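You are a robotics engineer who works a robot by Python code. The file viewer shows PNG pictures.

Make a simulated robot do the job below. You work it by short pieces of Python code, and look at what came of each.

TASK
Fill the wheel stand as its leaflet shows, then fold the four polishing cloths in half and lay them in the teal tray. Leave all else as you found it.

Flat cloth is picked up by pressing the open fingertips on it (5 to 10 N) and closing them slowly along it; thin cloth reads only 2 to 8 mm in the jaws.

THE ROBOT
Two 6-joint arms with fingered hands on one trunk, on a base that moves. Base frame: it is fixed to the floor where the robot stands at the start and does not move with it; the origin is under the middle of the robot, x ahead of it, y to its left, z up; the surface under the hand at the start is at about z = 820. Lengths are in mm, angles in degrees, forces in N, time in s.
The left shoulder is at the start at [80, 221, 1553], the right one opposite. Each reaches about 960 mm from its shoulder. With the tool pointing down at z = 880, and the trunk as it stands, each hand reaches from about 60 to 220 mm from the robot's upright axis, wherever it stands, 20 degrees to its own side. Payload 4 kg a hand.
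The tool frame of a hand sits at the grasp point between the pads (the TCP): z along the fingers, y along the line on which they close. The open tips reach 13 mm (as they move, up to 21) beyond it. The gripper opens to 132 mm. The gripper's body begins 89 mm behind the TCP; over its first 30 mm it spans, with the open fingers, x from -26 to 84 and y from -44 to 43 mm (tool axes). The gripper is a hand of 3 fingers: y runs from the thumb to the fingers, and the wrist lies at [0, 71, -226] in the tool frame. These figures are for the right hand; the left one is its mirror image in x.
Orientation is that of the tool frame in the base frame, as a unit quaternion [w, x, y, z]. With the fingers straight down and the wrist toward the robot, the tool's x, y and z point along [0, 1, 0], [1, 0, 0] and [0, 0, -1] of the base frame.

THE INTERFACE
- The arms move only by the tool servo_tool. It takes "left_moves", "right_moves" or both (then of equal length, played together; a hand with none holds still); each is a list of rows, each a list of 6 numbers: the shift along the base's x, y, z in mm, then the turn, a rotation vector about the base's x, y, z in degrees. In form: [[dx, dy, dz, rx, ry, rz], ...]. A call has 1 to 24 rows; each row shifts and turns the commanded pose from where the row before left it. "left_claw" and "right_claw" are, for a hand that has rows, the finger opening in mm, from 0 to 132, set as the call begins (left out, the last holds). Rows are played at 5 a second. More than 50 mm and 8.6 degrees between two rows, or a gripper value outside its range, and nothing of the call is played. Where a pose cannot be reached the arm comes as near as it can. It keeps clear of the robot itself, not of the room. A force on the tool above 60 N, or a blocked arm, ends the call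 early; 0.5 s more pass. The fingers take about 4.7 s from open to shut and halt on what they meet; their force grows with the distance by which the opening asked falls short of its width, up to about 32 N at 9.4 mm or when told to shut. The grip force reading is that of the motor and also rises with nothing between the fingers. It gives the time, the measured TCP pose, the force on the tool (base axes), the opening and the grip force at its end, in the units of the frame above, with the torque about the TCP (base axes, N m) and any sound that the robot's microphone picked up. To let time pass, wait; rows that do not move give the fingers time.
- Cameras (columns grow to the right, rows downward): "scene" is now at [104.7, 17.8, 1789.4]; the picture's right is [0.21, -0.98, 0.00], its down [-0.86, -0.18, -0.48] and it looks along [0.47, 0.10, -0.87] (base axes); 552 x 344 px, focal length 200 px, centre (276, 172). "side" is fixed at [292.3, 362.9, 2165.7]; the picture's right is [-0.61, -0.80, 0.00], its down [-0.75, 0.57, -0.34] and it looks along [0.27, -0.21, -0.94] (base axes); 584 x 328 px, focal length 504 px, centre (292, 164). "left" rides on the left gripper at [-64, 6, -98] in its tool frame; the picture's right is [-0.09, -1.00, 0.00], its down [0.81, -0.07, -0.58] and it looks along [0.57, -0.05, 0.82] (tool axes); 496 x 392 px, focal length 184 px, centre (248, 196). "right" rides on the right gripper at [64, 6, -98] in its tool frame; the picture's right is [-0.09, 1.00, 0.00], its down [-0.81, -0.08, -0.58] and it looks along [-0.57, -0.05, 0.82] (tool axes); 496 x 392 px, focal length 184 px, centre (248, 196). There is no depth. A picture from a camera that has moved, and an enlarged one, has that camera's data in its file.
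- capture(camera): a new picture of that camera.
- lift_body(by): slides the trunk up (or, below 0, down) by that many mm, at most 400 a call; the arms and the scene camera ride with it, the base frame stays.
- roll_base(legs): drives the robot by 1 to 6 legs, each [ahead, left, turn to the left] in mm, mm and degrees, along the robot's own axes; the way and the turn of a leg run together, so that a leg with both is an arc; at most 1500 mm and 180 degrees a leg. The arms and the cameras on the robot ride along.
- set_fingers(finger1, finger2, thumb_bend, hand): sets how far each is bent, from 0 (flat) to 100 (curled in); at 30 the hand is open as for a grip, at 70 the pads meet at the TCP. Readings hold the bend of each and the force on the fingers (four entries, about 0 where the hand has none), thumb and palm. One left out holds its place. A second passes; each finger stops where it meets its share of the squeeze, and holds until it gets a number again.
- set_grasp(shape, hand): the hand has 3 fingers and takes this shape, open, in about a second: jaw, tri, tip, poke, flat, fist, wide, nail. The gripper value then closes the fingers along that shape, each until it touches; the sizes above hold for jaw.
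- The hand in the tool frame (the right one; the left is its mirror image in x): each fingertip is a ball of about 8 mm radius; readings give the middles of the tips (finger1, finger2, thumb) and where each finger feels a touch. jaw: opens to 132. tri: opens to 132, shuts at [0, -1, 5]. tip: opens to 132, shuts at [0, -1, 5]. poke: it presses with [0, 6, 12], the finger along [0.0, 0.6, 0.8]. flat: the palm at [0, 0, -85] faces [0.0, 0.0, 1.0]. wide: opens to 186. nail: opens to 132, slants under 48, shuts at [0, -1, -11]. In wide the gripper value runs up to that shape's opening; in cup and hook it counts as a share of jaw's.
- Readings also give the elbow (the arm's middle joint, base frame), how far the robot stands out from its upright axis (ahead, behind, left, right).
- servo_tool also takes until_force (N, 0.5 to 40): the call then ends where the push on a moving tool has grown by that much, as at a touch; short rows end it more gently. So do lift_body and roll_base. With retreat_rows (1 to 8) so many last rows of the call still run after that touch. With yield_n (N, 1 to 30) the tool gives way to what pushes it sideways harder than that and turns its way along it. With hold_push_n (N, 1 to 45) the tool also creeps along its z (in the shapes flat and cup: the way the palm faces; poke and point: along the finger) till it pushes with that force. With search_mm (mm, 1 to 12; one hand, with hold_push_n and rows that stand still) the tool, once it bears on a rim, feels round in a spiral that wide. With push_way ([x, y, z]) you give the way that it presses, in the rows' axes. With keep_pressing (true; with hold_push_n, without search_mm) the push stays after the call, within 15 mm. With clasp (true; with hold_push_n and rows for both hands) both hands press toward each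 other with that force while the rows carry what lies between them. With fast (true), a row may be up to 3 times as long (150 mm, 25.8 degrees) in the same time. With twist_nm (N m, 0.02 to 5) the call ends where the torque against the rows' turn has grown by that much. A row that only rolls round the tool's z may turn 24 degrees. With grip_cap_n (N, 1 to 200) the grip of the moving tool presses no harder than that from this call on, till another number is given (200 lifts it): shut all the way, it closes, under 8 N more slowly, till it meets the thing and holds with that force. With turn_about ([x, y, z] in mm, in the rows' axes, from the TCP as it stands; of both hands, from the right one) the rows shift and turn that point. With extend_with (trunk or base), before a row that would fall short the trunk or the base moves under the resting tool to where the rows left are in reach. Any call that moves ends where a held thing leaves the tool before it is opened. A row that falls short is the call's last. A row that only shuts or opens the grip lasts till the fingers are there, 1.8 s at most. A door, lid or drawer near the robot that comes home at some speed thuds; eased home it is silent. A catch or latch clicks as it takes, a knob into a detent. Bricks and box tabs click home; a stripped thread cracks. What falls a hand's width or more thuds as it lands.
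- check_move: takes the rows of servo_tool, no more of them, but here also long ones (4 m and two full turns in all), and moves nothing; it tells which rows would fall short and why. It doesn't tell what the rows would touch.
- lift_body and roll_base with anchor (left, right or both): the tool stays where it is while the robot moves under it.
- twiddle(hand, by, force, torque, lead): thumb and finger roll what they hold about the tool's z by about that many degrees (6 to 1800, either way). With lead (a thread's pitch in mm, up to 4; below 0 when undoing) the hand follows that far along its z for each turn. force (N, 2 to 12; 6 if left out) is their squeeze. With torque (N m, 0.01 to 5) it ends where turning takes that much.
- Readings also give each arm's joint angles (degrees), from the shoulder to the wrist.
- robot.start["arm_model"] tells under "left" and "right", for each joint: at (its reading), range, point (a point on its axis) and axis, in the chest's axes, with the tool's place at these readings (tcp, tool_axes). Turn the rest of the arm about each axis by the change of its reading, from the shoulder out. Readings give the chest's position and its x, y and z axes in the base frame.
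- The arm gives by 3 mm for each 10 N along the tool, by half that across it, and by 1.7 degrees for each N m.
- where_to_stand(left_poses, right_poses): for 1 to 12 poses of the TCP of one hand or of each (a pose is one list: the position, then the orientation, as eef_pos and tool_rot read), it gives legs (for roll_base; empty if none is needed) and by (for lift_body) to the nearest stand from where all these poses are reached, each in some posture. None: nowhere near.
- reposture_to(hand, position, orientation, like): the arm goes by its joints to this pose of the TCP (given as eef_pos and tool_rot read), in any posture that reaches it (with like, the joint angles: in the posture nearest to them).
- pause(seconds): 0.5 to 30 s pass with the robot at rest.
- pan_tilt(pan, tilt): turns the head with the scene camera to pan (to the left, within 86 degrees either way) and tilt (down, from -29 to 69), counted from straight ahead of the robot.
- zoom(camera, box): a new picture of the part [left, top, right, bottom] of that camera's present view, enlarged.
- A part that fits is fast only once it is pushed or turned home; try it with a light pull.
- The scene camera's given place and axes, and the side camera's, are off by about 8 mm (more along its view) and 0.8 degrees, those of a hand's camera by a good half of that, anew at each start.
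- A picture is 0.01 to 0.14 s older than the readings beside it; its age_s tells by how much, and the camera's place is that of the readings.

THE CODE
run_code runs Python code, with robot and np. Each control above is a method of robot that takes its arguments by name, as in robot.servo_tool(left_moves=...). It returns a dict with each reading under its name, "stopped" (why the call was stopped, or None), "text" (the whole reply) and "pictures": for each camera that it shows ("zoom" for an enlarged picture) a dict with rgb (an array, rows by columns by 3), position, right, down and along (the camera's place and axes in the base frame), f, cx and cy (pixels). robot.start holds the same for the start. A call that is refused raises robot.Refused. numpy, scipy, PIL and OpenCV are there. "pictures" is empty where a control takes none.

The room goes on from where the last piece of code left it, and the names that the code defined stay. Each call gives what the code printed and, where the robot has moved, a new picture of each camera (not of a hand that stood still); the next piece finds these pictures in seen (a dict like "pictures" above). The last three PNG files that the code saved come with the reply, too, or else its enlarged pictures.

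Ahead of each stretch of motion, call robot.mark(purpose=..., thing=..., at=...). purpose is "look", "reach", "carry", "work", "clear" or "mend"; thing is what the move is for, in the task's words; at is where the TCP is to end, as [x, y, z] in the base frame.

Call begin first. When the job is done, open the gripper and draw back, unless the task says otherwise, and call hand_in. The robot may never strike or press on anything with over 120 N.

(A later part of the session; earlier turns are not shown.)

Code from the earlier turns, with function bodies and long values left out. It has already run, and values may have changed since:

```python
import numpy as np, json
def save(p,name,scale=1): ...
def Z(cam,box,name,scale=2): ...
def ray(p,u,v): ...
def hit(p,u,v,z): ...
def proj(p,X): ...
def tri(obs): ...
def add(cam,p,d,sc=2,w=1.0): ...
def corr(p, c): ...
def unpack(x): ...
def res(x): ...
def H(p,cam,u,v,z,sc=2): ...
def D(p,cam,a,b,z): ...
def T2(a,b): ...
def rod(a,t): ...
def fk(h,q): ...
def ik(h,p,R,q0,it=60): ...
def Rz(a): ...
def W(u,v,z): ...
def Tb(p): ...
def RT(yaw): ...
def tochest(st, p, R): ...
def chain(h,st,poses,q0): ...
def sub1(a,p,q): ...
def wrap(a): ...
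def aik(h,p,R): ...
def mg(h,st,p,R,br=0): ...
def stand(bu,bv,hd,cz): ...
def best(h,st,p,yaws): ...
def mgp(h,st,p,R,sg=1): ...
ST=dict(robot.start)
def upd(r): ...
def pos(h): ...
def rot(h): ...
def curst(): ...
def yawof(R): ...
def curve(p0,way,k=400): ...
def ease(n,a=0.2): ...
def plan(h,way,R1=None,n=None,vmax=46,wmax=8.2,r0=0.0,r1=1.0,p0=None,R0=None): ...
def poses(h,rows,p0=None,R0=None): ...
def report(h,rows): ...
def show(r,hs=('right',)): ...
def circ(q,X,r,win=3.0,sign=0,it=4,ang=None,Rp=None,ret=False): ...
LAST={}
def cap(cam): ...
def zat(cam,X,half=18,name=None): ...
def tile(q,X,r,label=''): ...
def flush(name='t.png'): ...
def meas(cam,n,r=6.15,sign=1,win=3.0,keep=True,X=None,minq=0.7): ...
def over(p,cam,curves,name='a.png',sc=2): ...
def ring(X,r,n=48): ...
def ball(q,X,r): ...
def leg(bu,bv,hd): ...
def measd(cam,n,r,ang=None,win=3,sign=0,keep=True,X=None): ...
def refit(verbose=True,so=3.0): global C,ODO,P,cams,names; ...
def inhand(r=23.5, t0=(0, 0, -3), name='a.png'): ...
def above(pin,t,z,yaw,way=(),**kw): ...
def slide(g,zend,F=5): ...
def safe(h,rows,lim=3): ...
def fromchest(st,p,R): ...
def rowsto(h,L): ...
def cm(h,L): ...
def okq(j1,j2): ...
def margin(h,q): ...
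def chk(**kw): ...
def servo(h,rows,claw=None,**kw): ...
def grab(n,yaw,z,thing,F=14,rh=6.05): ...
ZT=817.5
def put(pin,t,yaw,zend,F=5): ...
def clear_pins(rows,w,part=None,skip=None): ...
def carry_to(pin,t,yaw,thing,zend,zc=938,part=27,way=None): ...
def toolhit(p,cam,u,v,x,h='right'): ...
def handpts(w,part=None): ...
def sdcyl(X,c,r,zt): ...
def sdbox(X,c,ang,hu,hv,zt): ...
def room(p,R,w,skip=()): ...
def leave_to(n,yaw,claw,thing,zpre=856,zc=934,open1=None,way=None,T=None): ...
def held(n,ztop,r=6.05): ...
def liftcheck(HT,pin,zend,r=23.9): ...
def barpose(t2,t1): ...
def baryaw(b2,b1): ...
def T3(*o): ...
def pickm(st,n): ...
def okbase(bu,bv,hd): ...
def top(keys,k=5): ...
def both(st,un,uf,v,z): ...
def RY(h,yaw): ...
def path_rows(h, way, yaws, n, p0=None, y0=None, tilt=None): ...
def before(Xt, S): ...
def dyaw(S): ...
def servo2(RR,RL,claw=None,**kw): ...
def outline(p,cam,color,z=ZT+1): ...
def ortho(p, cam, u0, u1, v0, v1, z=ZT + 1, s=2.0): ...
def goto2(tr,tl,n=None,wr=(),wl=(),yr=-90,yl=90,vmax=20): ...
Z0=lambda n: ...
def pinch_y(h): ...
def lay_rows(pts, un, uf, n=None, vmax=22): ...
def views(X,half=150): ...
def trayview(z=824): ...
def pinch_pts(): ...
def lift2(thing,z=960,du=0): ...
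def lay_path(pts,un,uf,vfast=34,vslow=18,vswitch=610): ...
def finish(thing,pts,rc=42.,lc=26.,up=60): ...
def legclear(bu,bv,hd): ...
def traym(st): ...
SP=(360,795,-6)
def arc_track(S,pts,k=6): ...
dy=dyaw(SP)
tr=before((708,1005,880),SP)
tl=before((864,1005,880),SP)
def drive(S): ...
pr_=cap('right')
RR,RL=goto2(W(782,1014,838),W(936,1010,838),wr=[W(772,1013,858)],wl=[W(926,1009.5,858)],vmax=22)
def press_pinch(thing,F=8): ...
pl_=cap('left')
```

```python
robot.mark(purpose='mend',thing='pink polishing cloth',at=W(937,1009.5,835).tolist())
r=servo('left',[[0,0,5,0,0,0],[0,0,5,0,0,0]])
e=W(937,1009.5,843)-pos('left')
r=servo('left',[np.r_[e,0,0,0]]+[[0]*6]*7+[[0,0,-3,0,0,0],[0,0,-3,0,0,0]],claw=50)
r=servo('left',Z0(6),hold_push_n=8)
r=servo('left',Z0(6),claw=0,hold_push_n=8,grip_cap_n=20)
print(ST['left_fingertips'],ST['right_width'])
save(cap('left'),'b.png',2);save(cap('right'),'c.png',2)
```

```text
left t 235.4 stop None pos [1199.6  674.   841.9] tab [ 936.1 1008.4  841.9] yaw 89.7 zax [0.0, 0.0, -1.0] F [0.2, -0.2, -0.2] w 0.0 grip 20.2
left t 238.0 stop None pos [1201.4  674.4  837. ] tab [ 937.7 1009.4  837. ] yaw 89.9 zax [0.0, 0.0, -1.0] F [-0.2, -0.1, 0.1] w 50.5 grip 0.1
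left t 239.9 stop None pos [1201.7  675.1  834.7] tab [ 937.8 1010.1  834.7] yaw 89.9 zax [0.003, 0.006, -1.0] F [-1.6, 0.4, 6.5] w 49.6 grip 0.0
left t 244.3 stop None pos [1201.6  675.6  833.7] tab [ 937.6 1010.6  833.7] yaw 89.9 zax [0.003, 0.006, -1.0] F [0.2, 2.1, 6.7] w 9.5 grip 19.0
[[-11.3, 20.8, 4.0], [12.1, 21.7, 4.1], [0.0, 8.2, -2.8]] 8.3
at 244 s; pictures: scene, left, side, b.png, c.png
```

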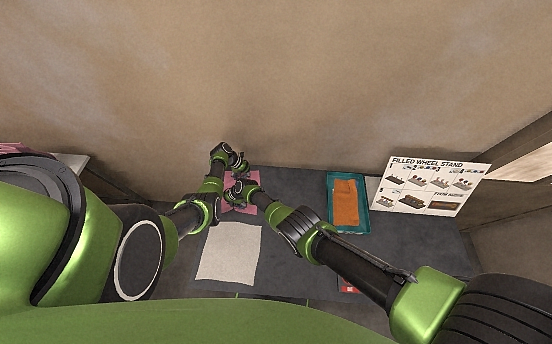

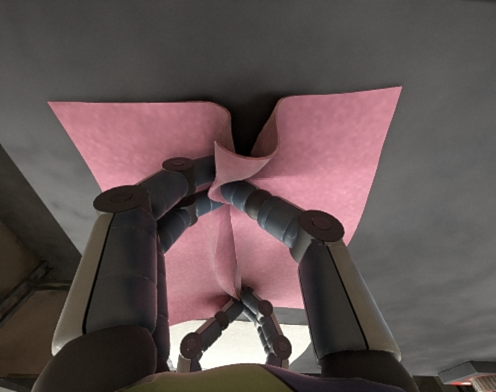

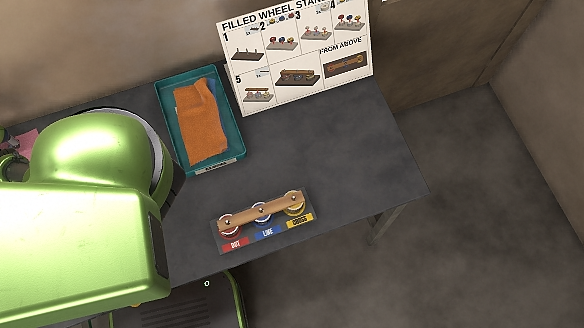

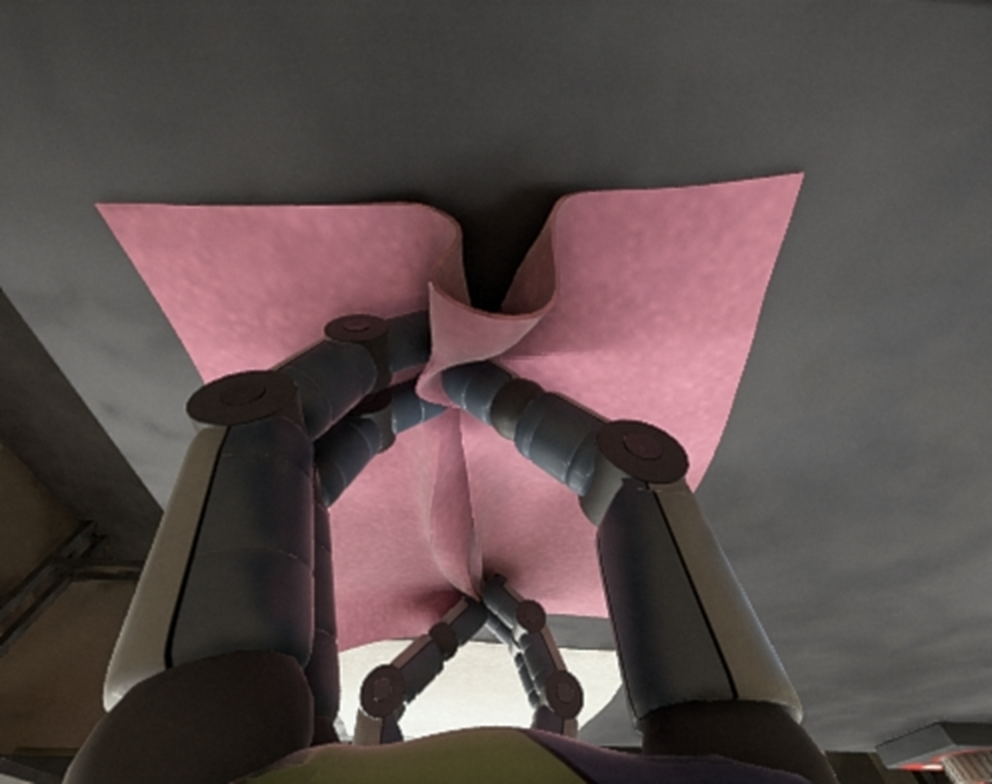

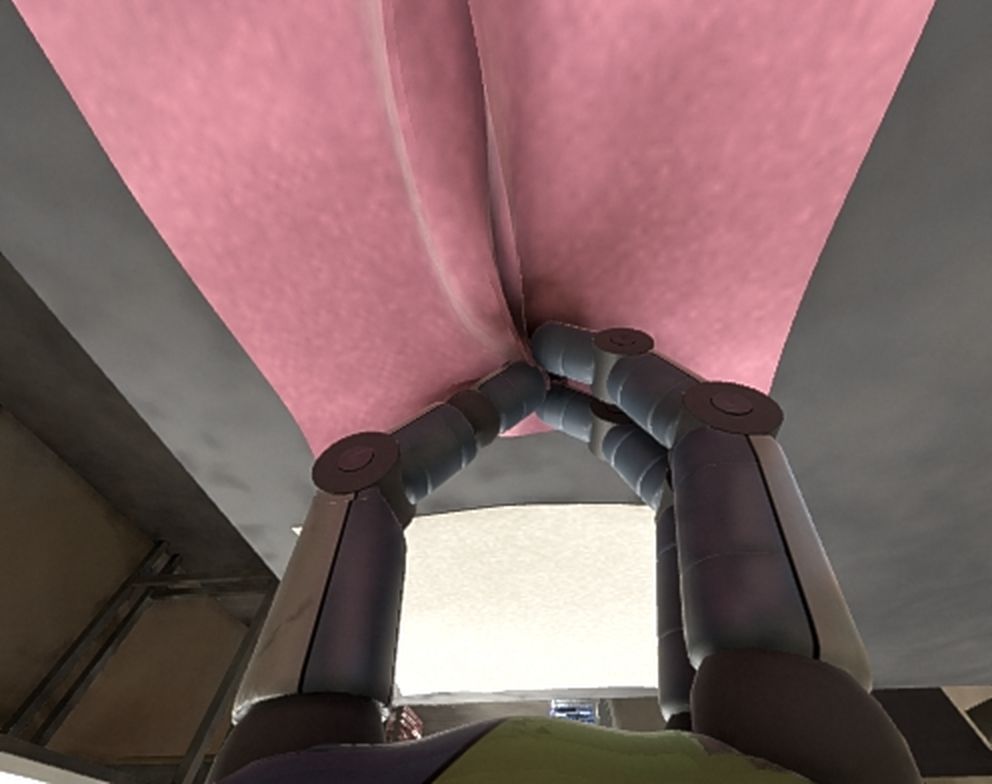

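```python
sep,m=lift2('pink polishing cloth',du=-28)
views(W(830,1012,900))
```

```text
[ 783.7 1004.5  835.7] [ 937.6 1025.3  833.8] 154.5713321634135
right 9 rows, min margin 31 end q [-55.9  20.1  71.3  28.3 -62.1 132.6]
left 9 rows, min margin 15 end q [ 14.7   8.8  86.7  40.2 -99.6  87.4]
right hand would fall short: row 7, 8, 9 (row 7: the arm would meet the other arm; short by 7.0 mm and 0.0 degrees; the last pose is in reach with the trunk moved by -250.0 mm; with extend_with the robot looks for a place from which the rows are in reach)
left fingertips at the last pose, as now bent (base frame): [[1189.0, 689.0, 953.0], [1166.0, 697.0, 953.0], [1174.0, 680.0, 959.0]]
right fingertips at the last pose, as now bent (base frame): [[1038.0, 725.0, 956.0], [1015.0, 732.0, 956.0], [1031.0, 740.0, 961.0]]
Traceback (most recent call last):
  File "code94", line 2, in <module>
    sep,m=lift2('pink polishing cloth',du=-28)
          ~~~~~^^^^^^^^^^^^^^^^^^^^^^^^^^^^^^^
  File "code85", line 7, in lift2
    RR,RL=goto2(tr,tl,wr=[pos('right')+[0,0,35]],wl=[pos('left')+[0,0,35]],vmax=17);safe('right',RR);safe('left',RL,1);chk(right=RR,left=RL)
                                                                                                                       ~~~^^^^^^^^^^^^^^^^^^
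  File "code34", line 19, in chk
    if not t.startswith('every'): print(t);raise RuntimeError('check')
                                           ^^^^^^^^^^^^^^^^^^^^^^^^^^^
RuntimeError: check
at 244 s; pictures: scene, side
```

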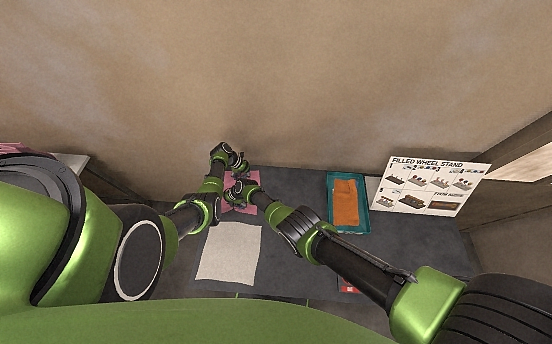

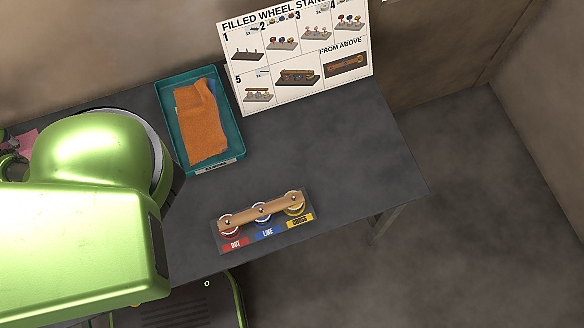

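```python
def lift2(thing,z=960,du=0,dv=0,k=1.0):
    a,b=pinch_pts();sep=np.linalg.norm((a-b)[:2])-0.7;m=(a+b)/2;sk=(b[1]-a[1])*(1-k);su=np.sqrt(sep**2-sk**2);print(a,b,sep)
    tr=W(m[0]-su/2+du,m[1]+dv-sk/2+pinch_y('right'),z);tl=W(m[0]+su/2+du,m[1]+dv+sk/2-pinch_y('left'),z)
    w=lambda h,t:[pos(h)+[0,0,35],np.r_[pos(h)[:2]*0.85+t[:2]*0.15,z-35]]
    RR,RL=goto2(tr,tl,wr=w('right',tr),wl=w('left',tl),vmax=18);safe('right',RR);safe('left',RL,1);chk(right=RR,left=RL)
    robot.mark(purpose='work',thing=thing,at=tr.tolist())
    r=servo2(RR,RL);return sep,m
sep,m=lift2('pink polishing cloth',du=-28,dv=-60,k=0.4)
views(W(830,960,900))
```

```text
[ 783.7 1004.5  835.7] [ 937.6 1025.3  833.8] 154.5713321634135
right 11 rows, min margin 30 end q [-50.5  12.   82.7  30.1 -67.7 129.2]
left 11 rows, min margin 19 end q [  7.7   8.1  87.6  40.3 -95.3  92.9]
right t 247.8 stop None pos [1012.1  681.3  960.1] tab [755.4 958.1 960.1] yaw -90.1 zax [0.001, 0.004, -1.0] F [0.7, 0.3, 0.0] w 8.1 grip 19.8
left t 247.8 stop None pos [1154.8  621.4  957.5] tab [909.6 944.7 957.5] yaw 89.9 zax [0.0, 0.0, -1.0] F [-0.9, 0.5, 0.1] w 8.5 grip 20.5
at 248 s; pictures: scene, right, left, side, a.png, b.png, c.png
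```

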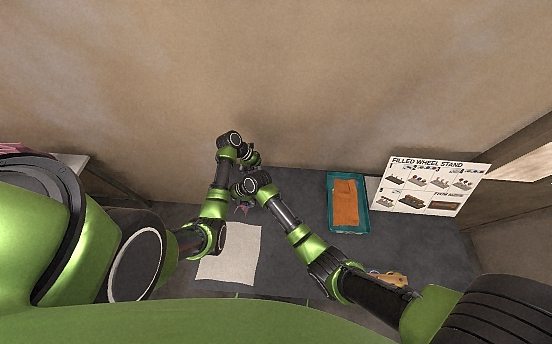

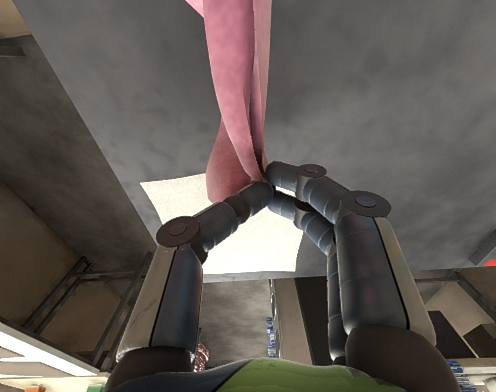

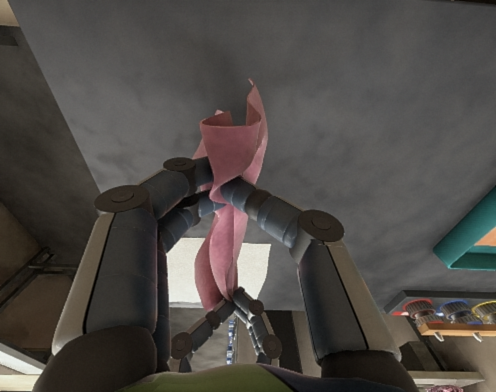

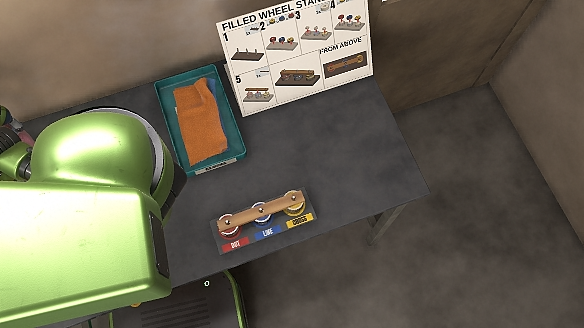

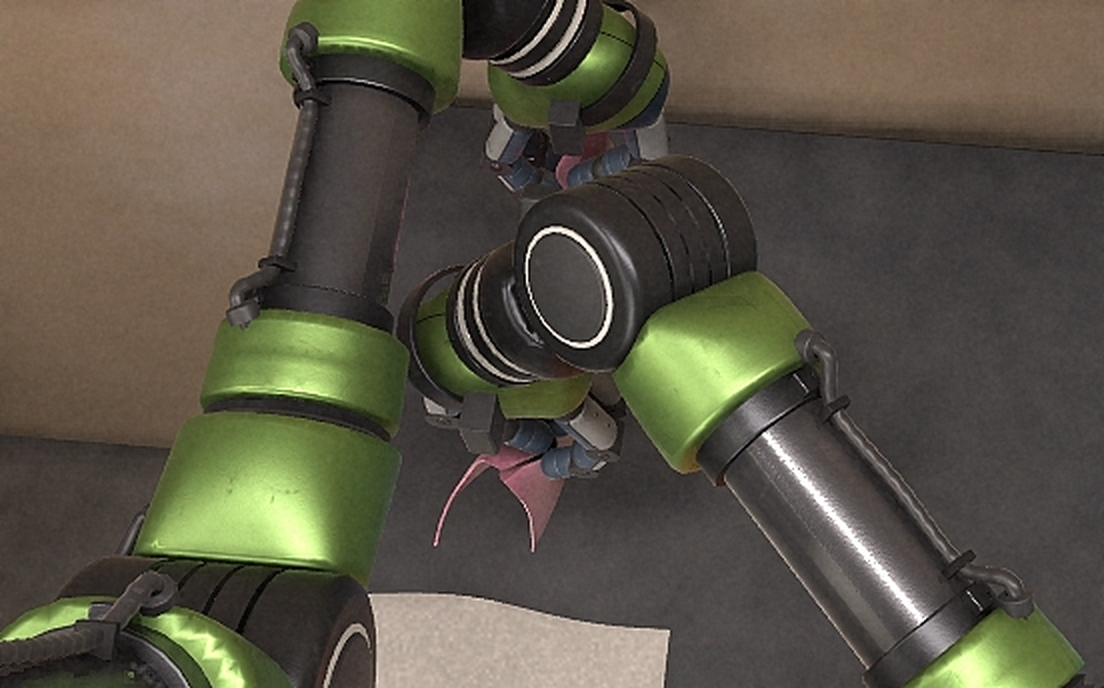

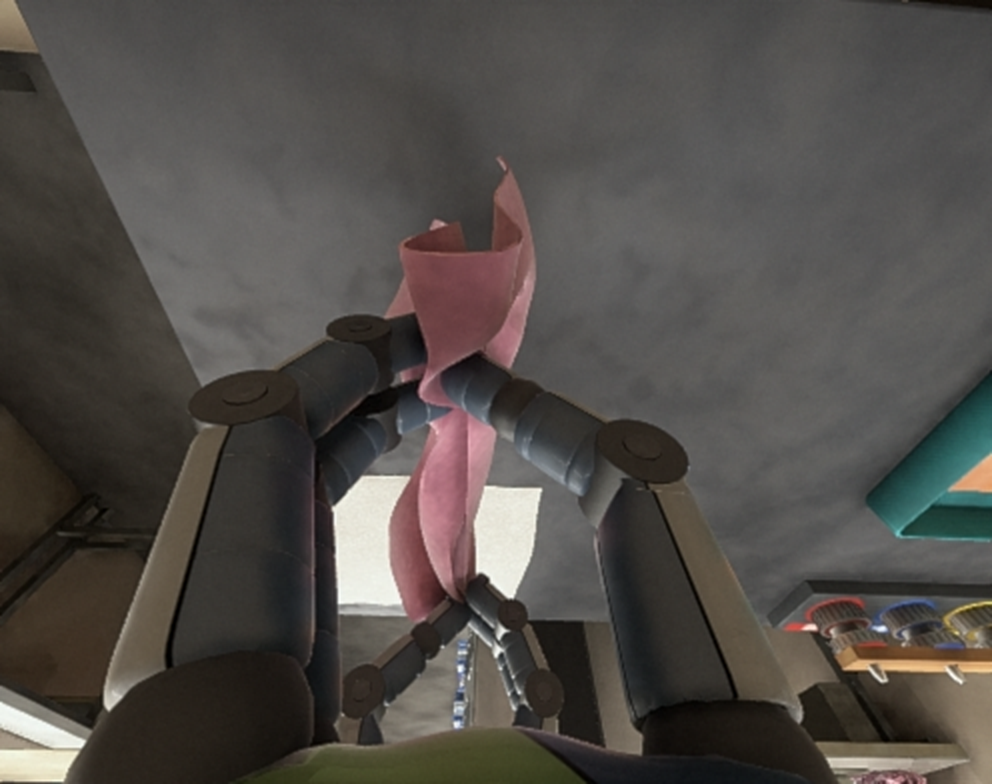

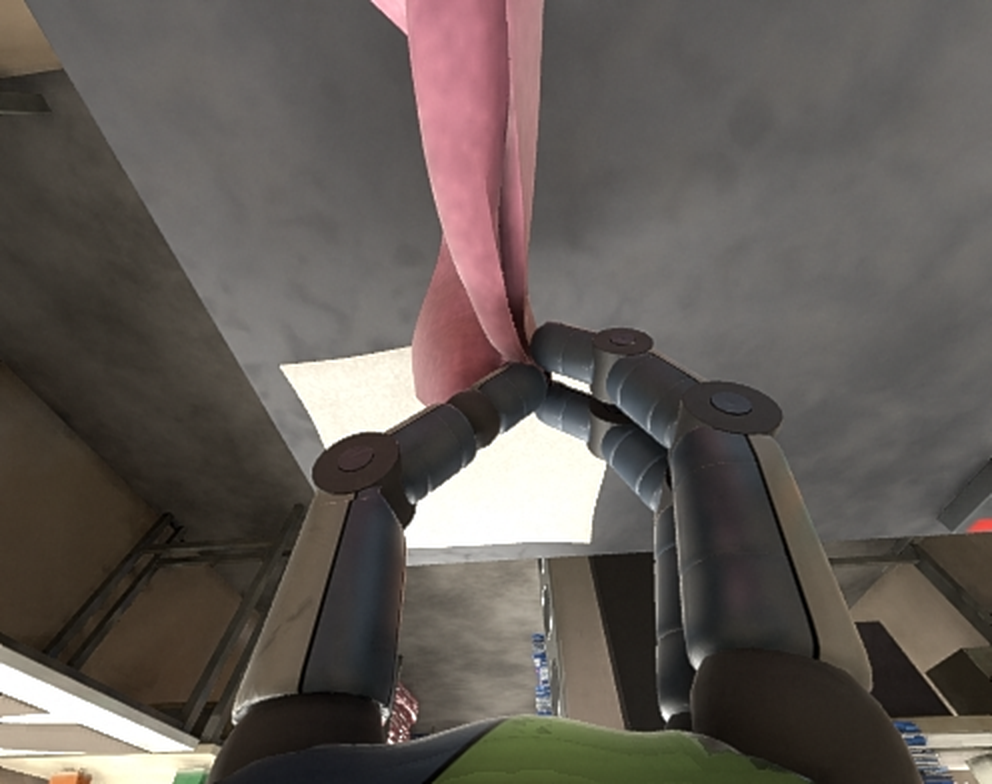

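```python
robot.mark(purpose='carry',thing='pink polishing cloth',at=W(772,448,860).tolist())
drive((366,565,-6.5))
UN=772;UF=UN+154.3
RR,RL=lay_path([(-6,645,955),(0,590,946),(0,530,928),(0,480,908),(0,462,899)],UN,UF,vfast=32,vslow=20)
r=servo2(RR,RL)
views(W(858,480,850))
```

```text
right t 250.3 stop None pos [941.1 459.1 959.4] tab [755.7 724.8 959.4] yaw -90.1 zax [-0.002, 0.002, -1.0] F [0.1, -0.7, -0.3] w 8.1 grip 19.4
left t 250.3 stop None pos [1083.7  399.5  957.4] tab [909.7 711.7 957.4] yaw 89.9 zax [-0.0, -0.002, -1.0] F [-0.8, -0.4, 0.3] w 8.5 grip 20.0
None [520.1, 427.3, -23.8] [364.6 565.8   0. ]
right 13 rows, min margin 27 end q [-16.1  -3.9  91.4  39.7 -81.7  96.3]
left 13 rows, min margin 22 end q [-23.6  25.7  52.3  39.4 -62.  105.5]
right t 255.0 stop None pos [880.2 213.7 898.5] tab [772.7 472.5 898.5] yaw -90.1 zax [-0.002, 0.0, -1.0] F [0.9, -0.8, 0.6] w 8.0 grip 20.5
left t 255.0 stop None pos [1020.2  145.1  899. ] tab [927. 450. 899.] yaw 89.9 zax [-0.003, -0.004, -1.0] F [-0.2, 0.3, -0.5] w 8.4 grip 20.7
at 255 s; pictures: scene, right, left, side, a.png, b.png, c.png
```

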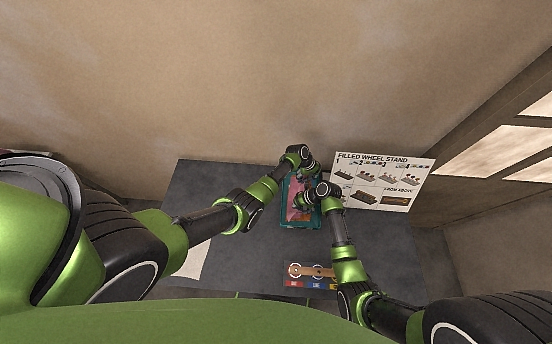

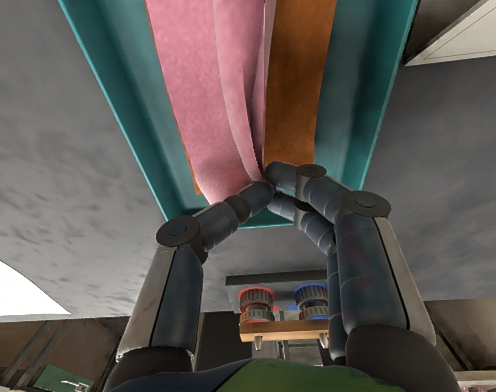

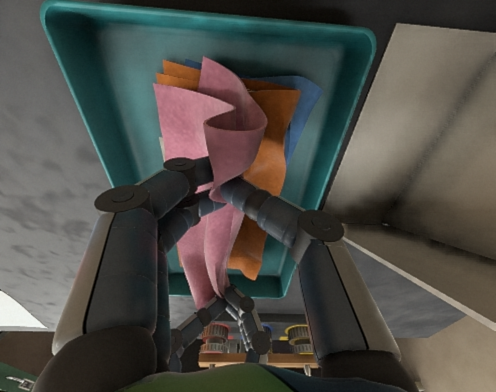

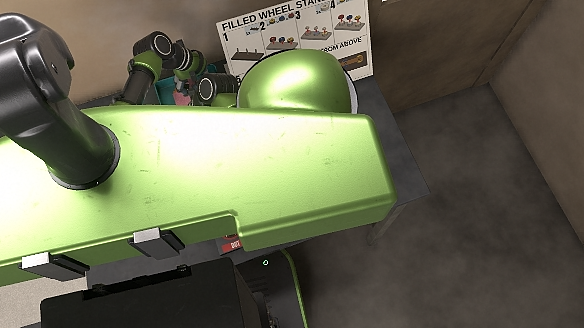

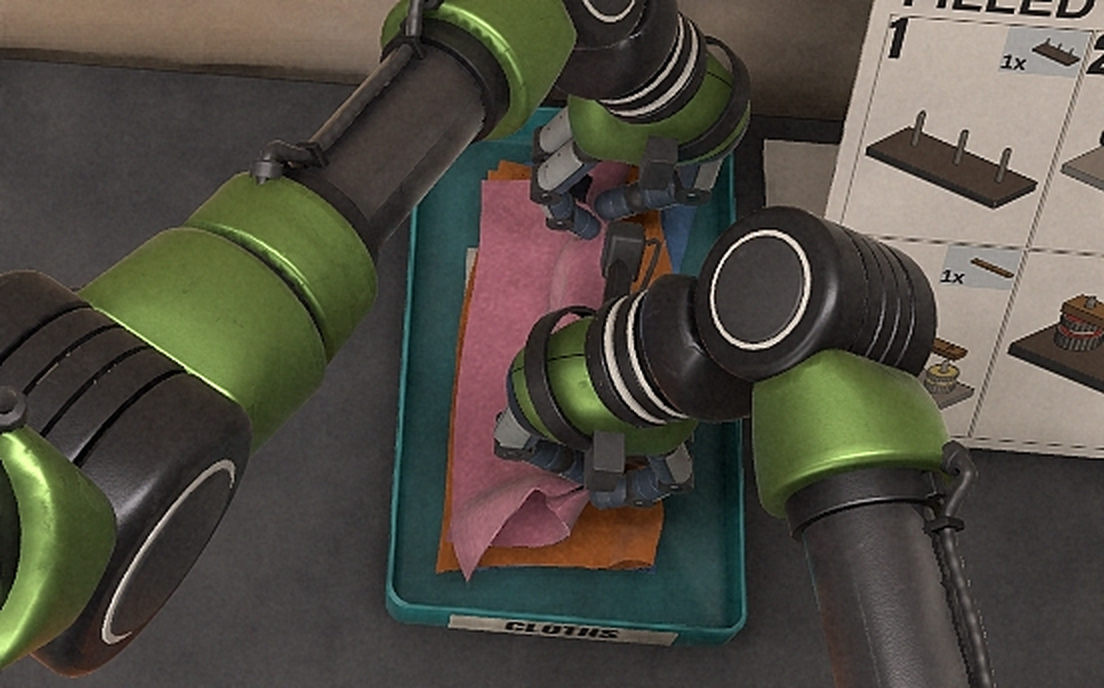

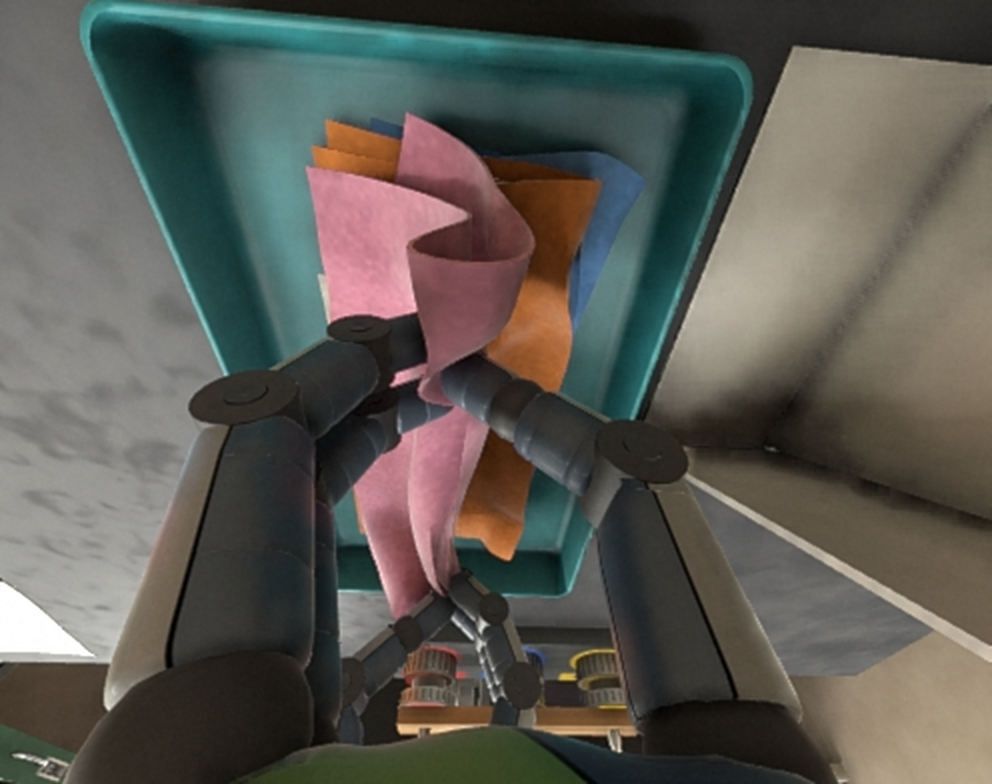

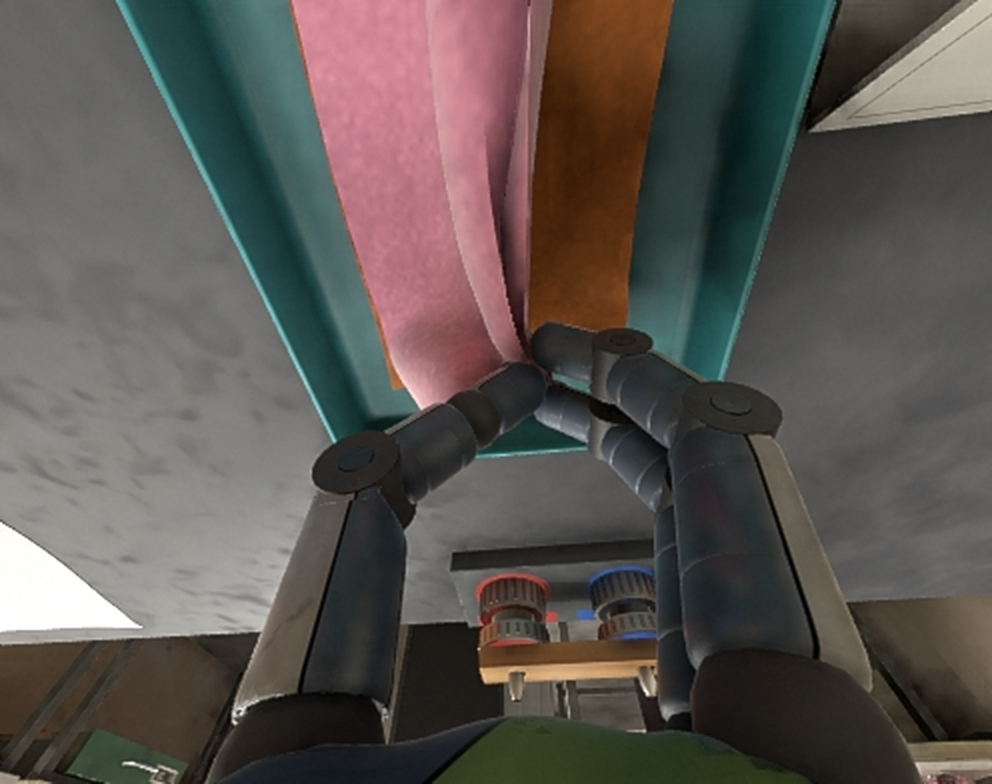

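```python
pl_=LAST['left'];print([Tb(hit(pl_,u/2,v/2,829)) for u,v in ((306,167),(407,113))])
robot.mark(purpose='mend',thing='pink polishing cloth',at=W(UN,690,960).tolist())
RR,RL=lay_rows([(0,478,935),(0,520,975),(0,620,978),(0,700,955)],UN,UF,vmax=30)
r=servo2(RR,RL)
views(W(858,660,880))
```

```text
[array([973.8, 528.6, 829. ]), array([994.4, 488.5, 829. ])]
right 11 rows, min margin 28 end q [-46.8  12.   81.9  31.6 -68.5 125.8]
left 11 rows, min margin 24 end q [  3.5  11.5  82.4  40.  -91.5  94.6]
right t 258.6 stop None pos [951.5 439.5 955.6] tab [771.6 709.3 955.6] yaw -90.1 zax [-0.002, 0.0, -1.0] F [0.1, -0.4, -0.6] w 8.0 grip 19.8
left t 258.6 stop None pos [1091.4  370.7  954.7] tab [925.8 686.6 954.7] yaw 89.9 zax [0.0, 0.002, -1.0] F [-0.7, -0.4, 0.2] w 8.4 grip 19.5
at 259 s; pictures: scene, right, left, side, a.png, b.png, c.png
```

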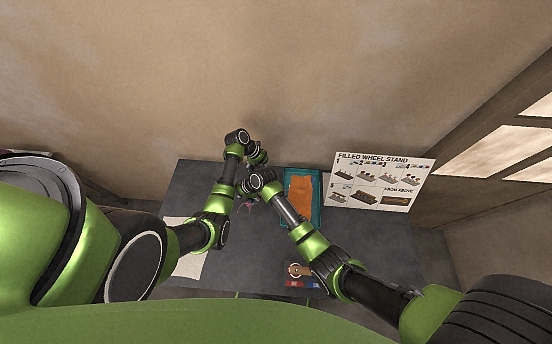

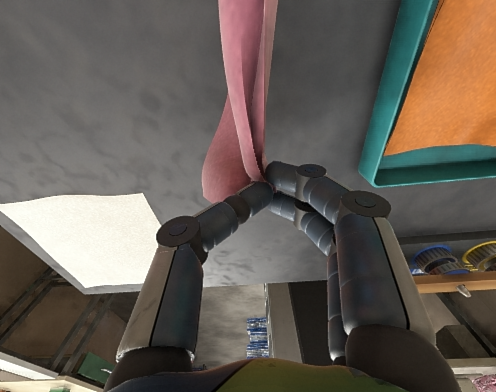

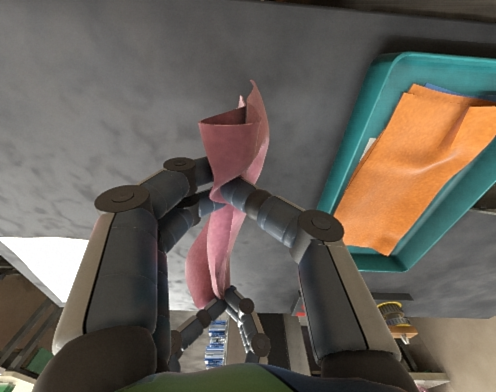

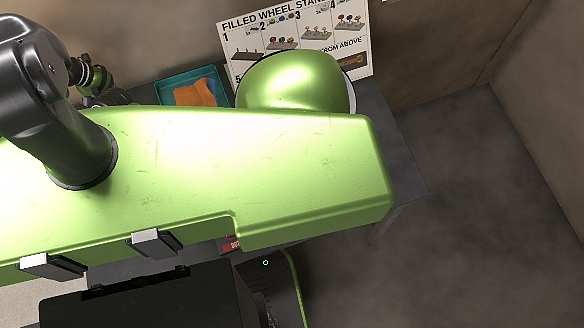

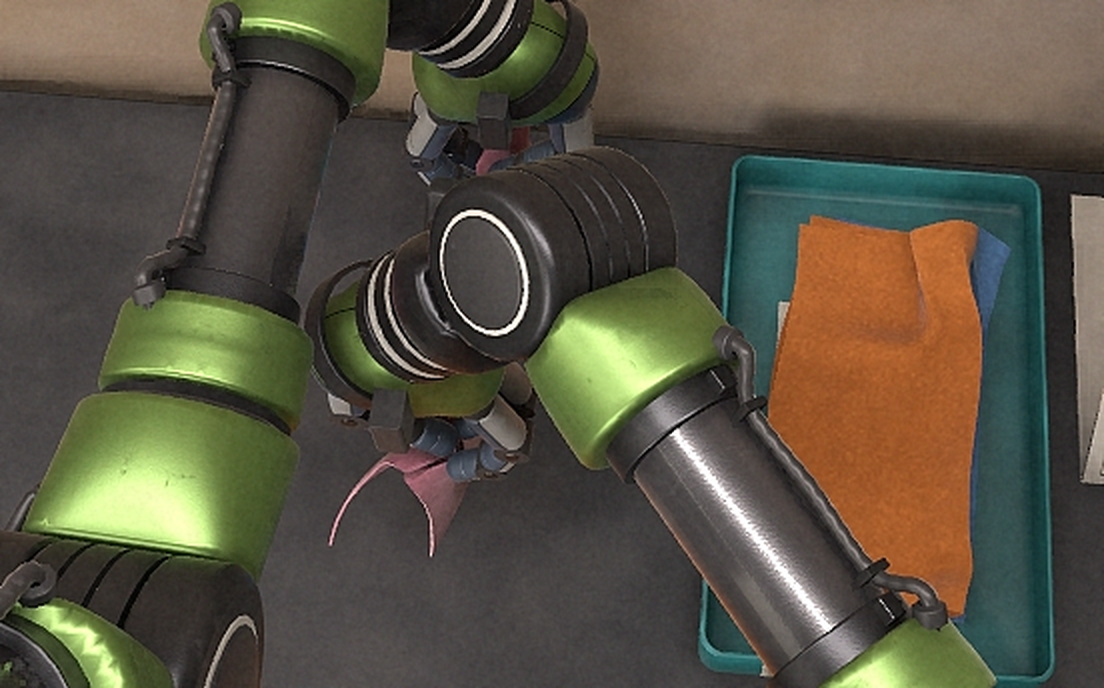

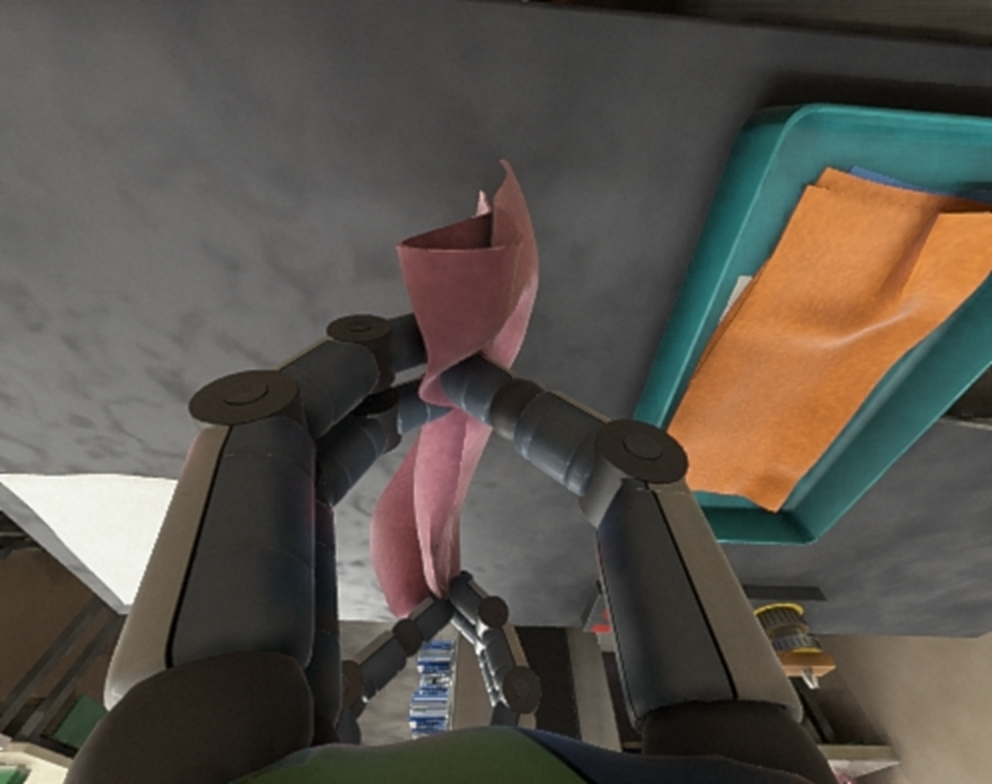

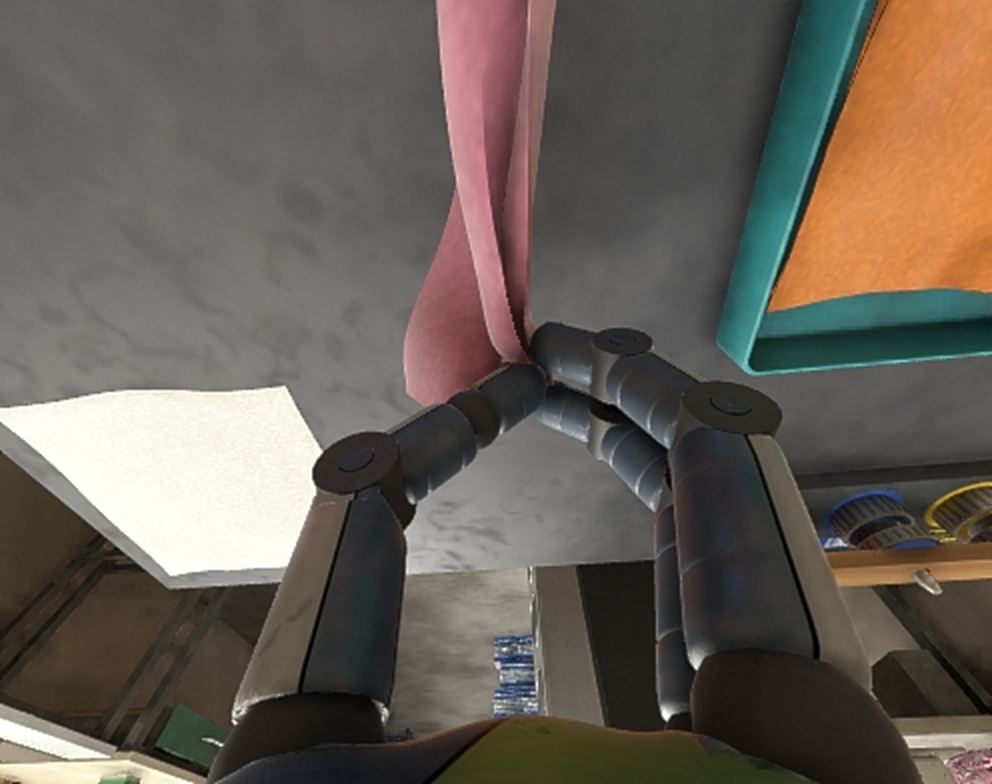

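```python
RR,RL=lay_rows([(0,665,925),(0,620,898),(0,570,892),(0,520,892)],UN,UF,vmax=20)
robot.mark(purpose='carry',thing='pink polishing cloth',at=W(772,448,860).tolist())
r=servo2(RR,RL)
views(W(858,540,860))
```

```text
right 12 rows, min margin 36 end q [-25.1  -1.5  87.6  39.  -75.  102.5]
left 12 rows, min margin 25 end q [-17.8  20.6  58.8  39.9 -66.9 101.8]
right t 262.2 stop None pos [896.4 266.4 891.7] tab [772.1 527.7 891.7] yaw -89.6 zax [0.006, -0.003, -1.0] F [1.0, -0.6, 0.2] w 8.0 grip 19.9
left t 262.2 stop None pos [1036.6  198.8  892.4] tab [926.2 506.2 892.4] yaw 89.9 zax [0.0, 0.002, -1.0] F [-0.1, 0.5, -0.1] w 8.4 grip 20.0
at 262 s; pictures: scene, right, left, side, a.png, b.png, c.png
```

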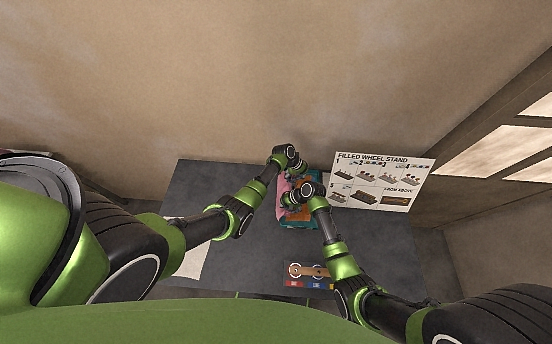

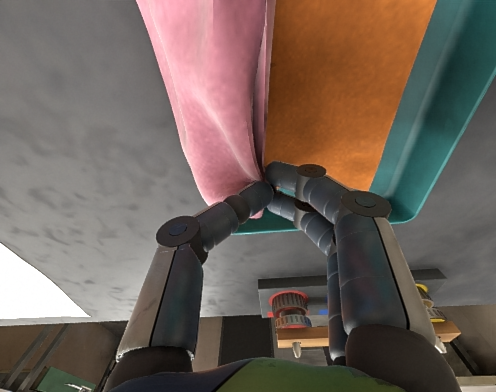

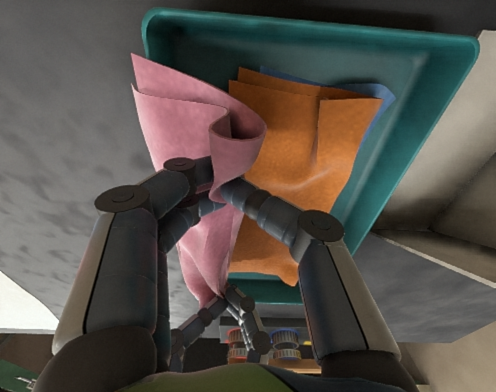

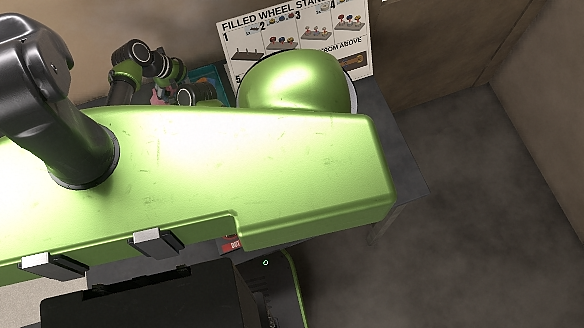

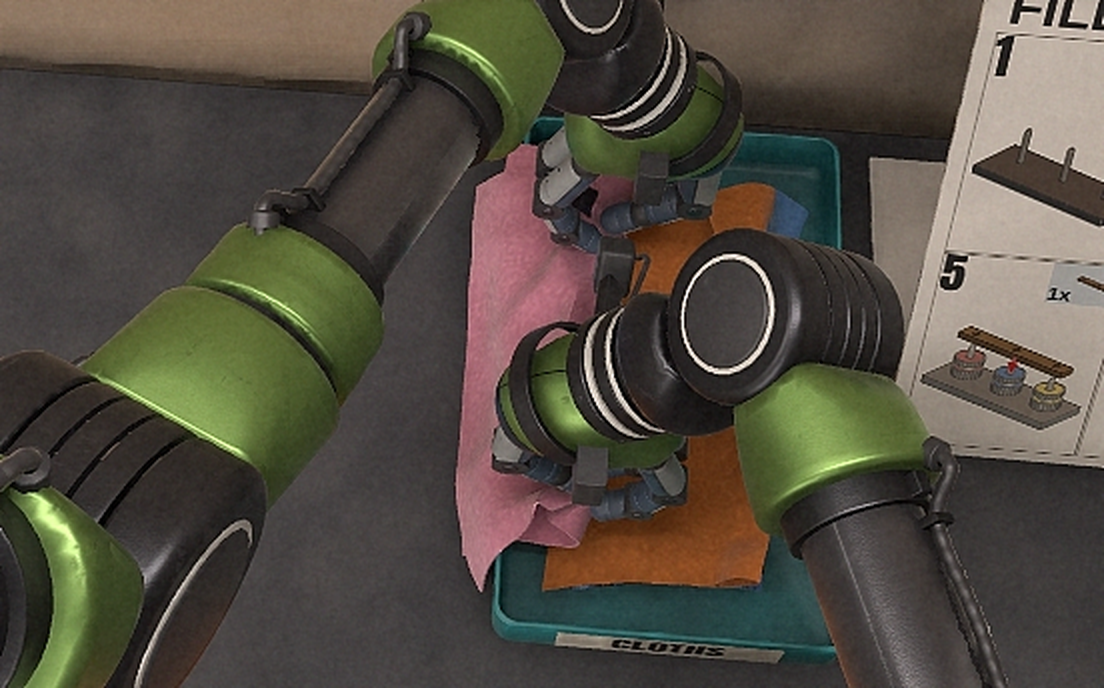

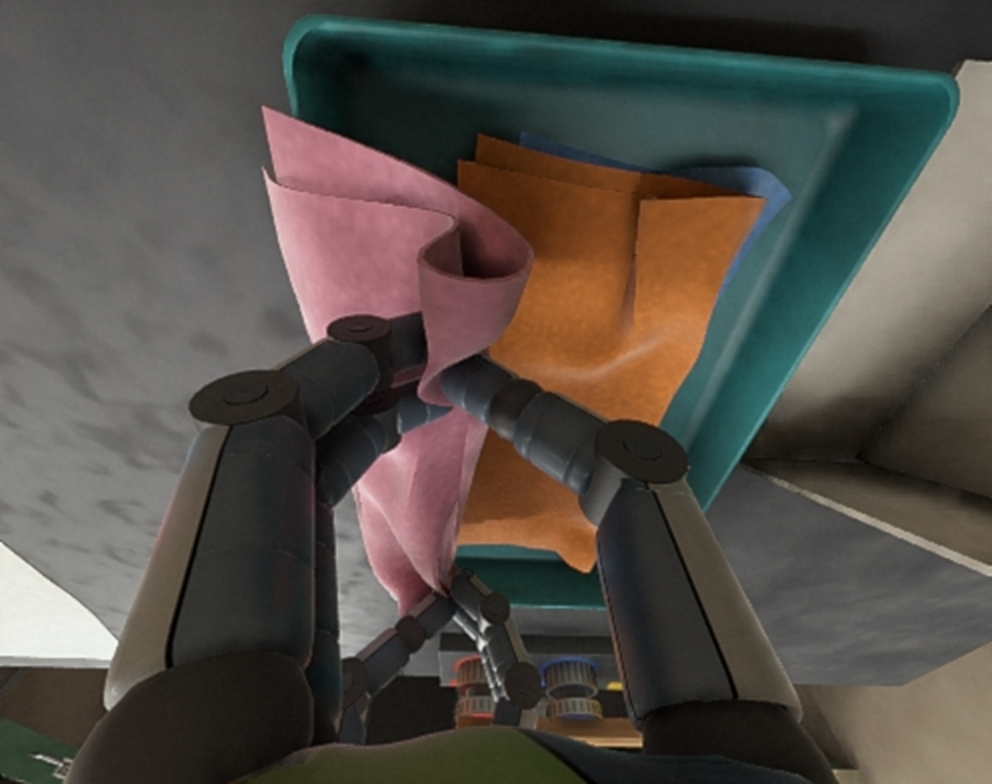

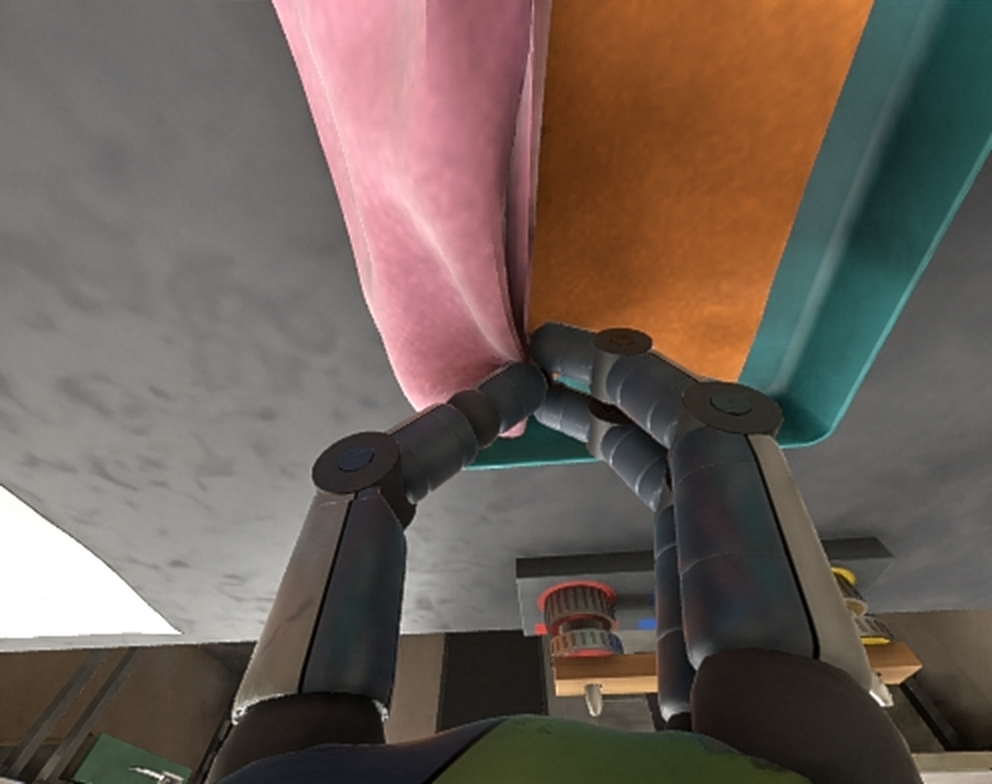

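```python
RR,RL=lay_rows([(0,490,882),(0,462,870),(0,436,861)],UN,UF,vmax=14)
r=servo2(RR,RL)
views(W(858,470,840))
```

```text
right 8 rows, min margin 23 end q [-11.9  -3.2  84.2  40.5 -79.5  88.8]
left 8 rows, min margin 28 end q [-26.   34.4  30.3  45.  -50.7  96.9]
right t 264.4 stop None pos [870.9 188.  860.6] tab [771.7 445.2 860.6] yaw -90.1 zax [-0.002, 0.002, -1.0] F [0.7, -0.4, -0.6] w 8.0 grip 20.7
left t 264.4 stop None pos [1011.3  119.4  860.2] tab [926.4 422.8 860.2] yaw 90.3 zax [-0.001, 0.004, -1.0] F [-0.6, 0.0, 0.0] w 8.4 grip 19.6
at 264 s; pictures: scene, right, left, side, a.png, b.png, c.png
```

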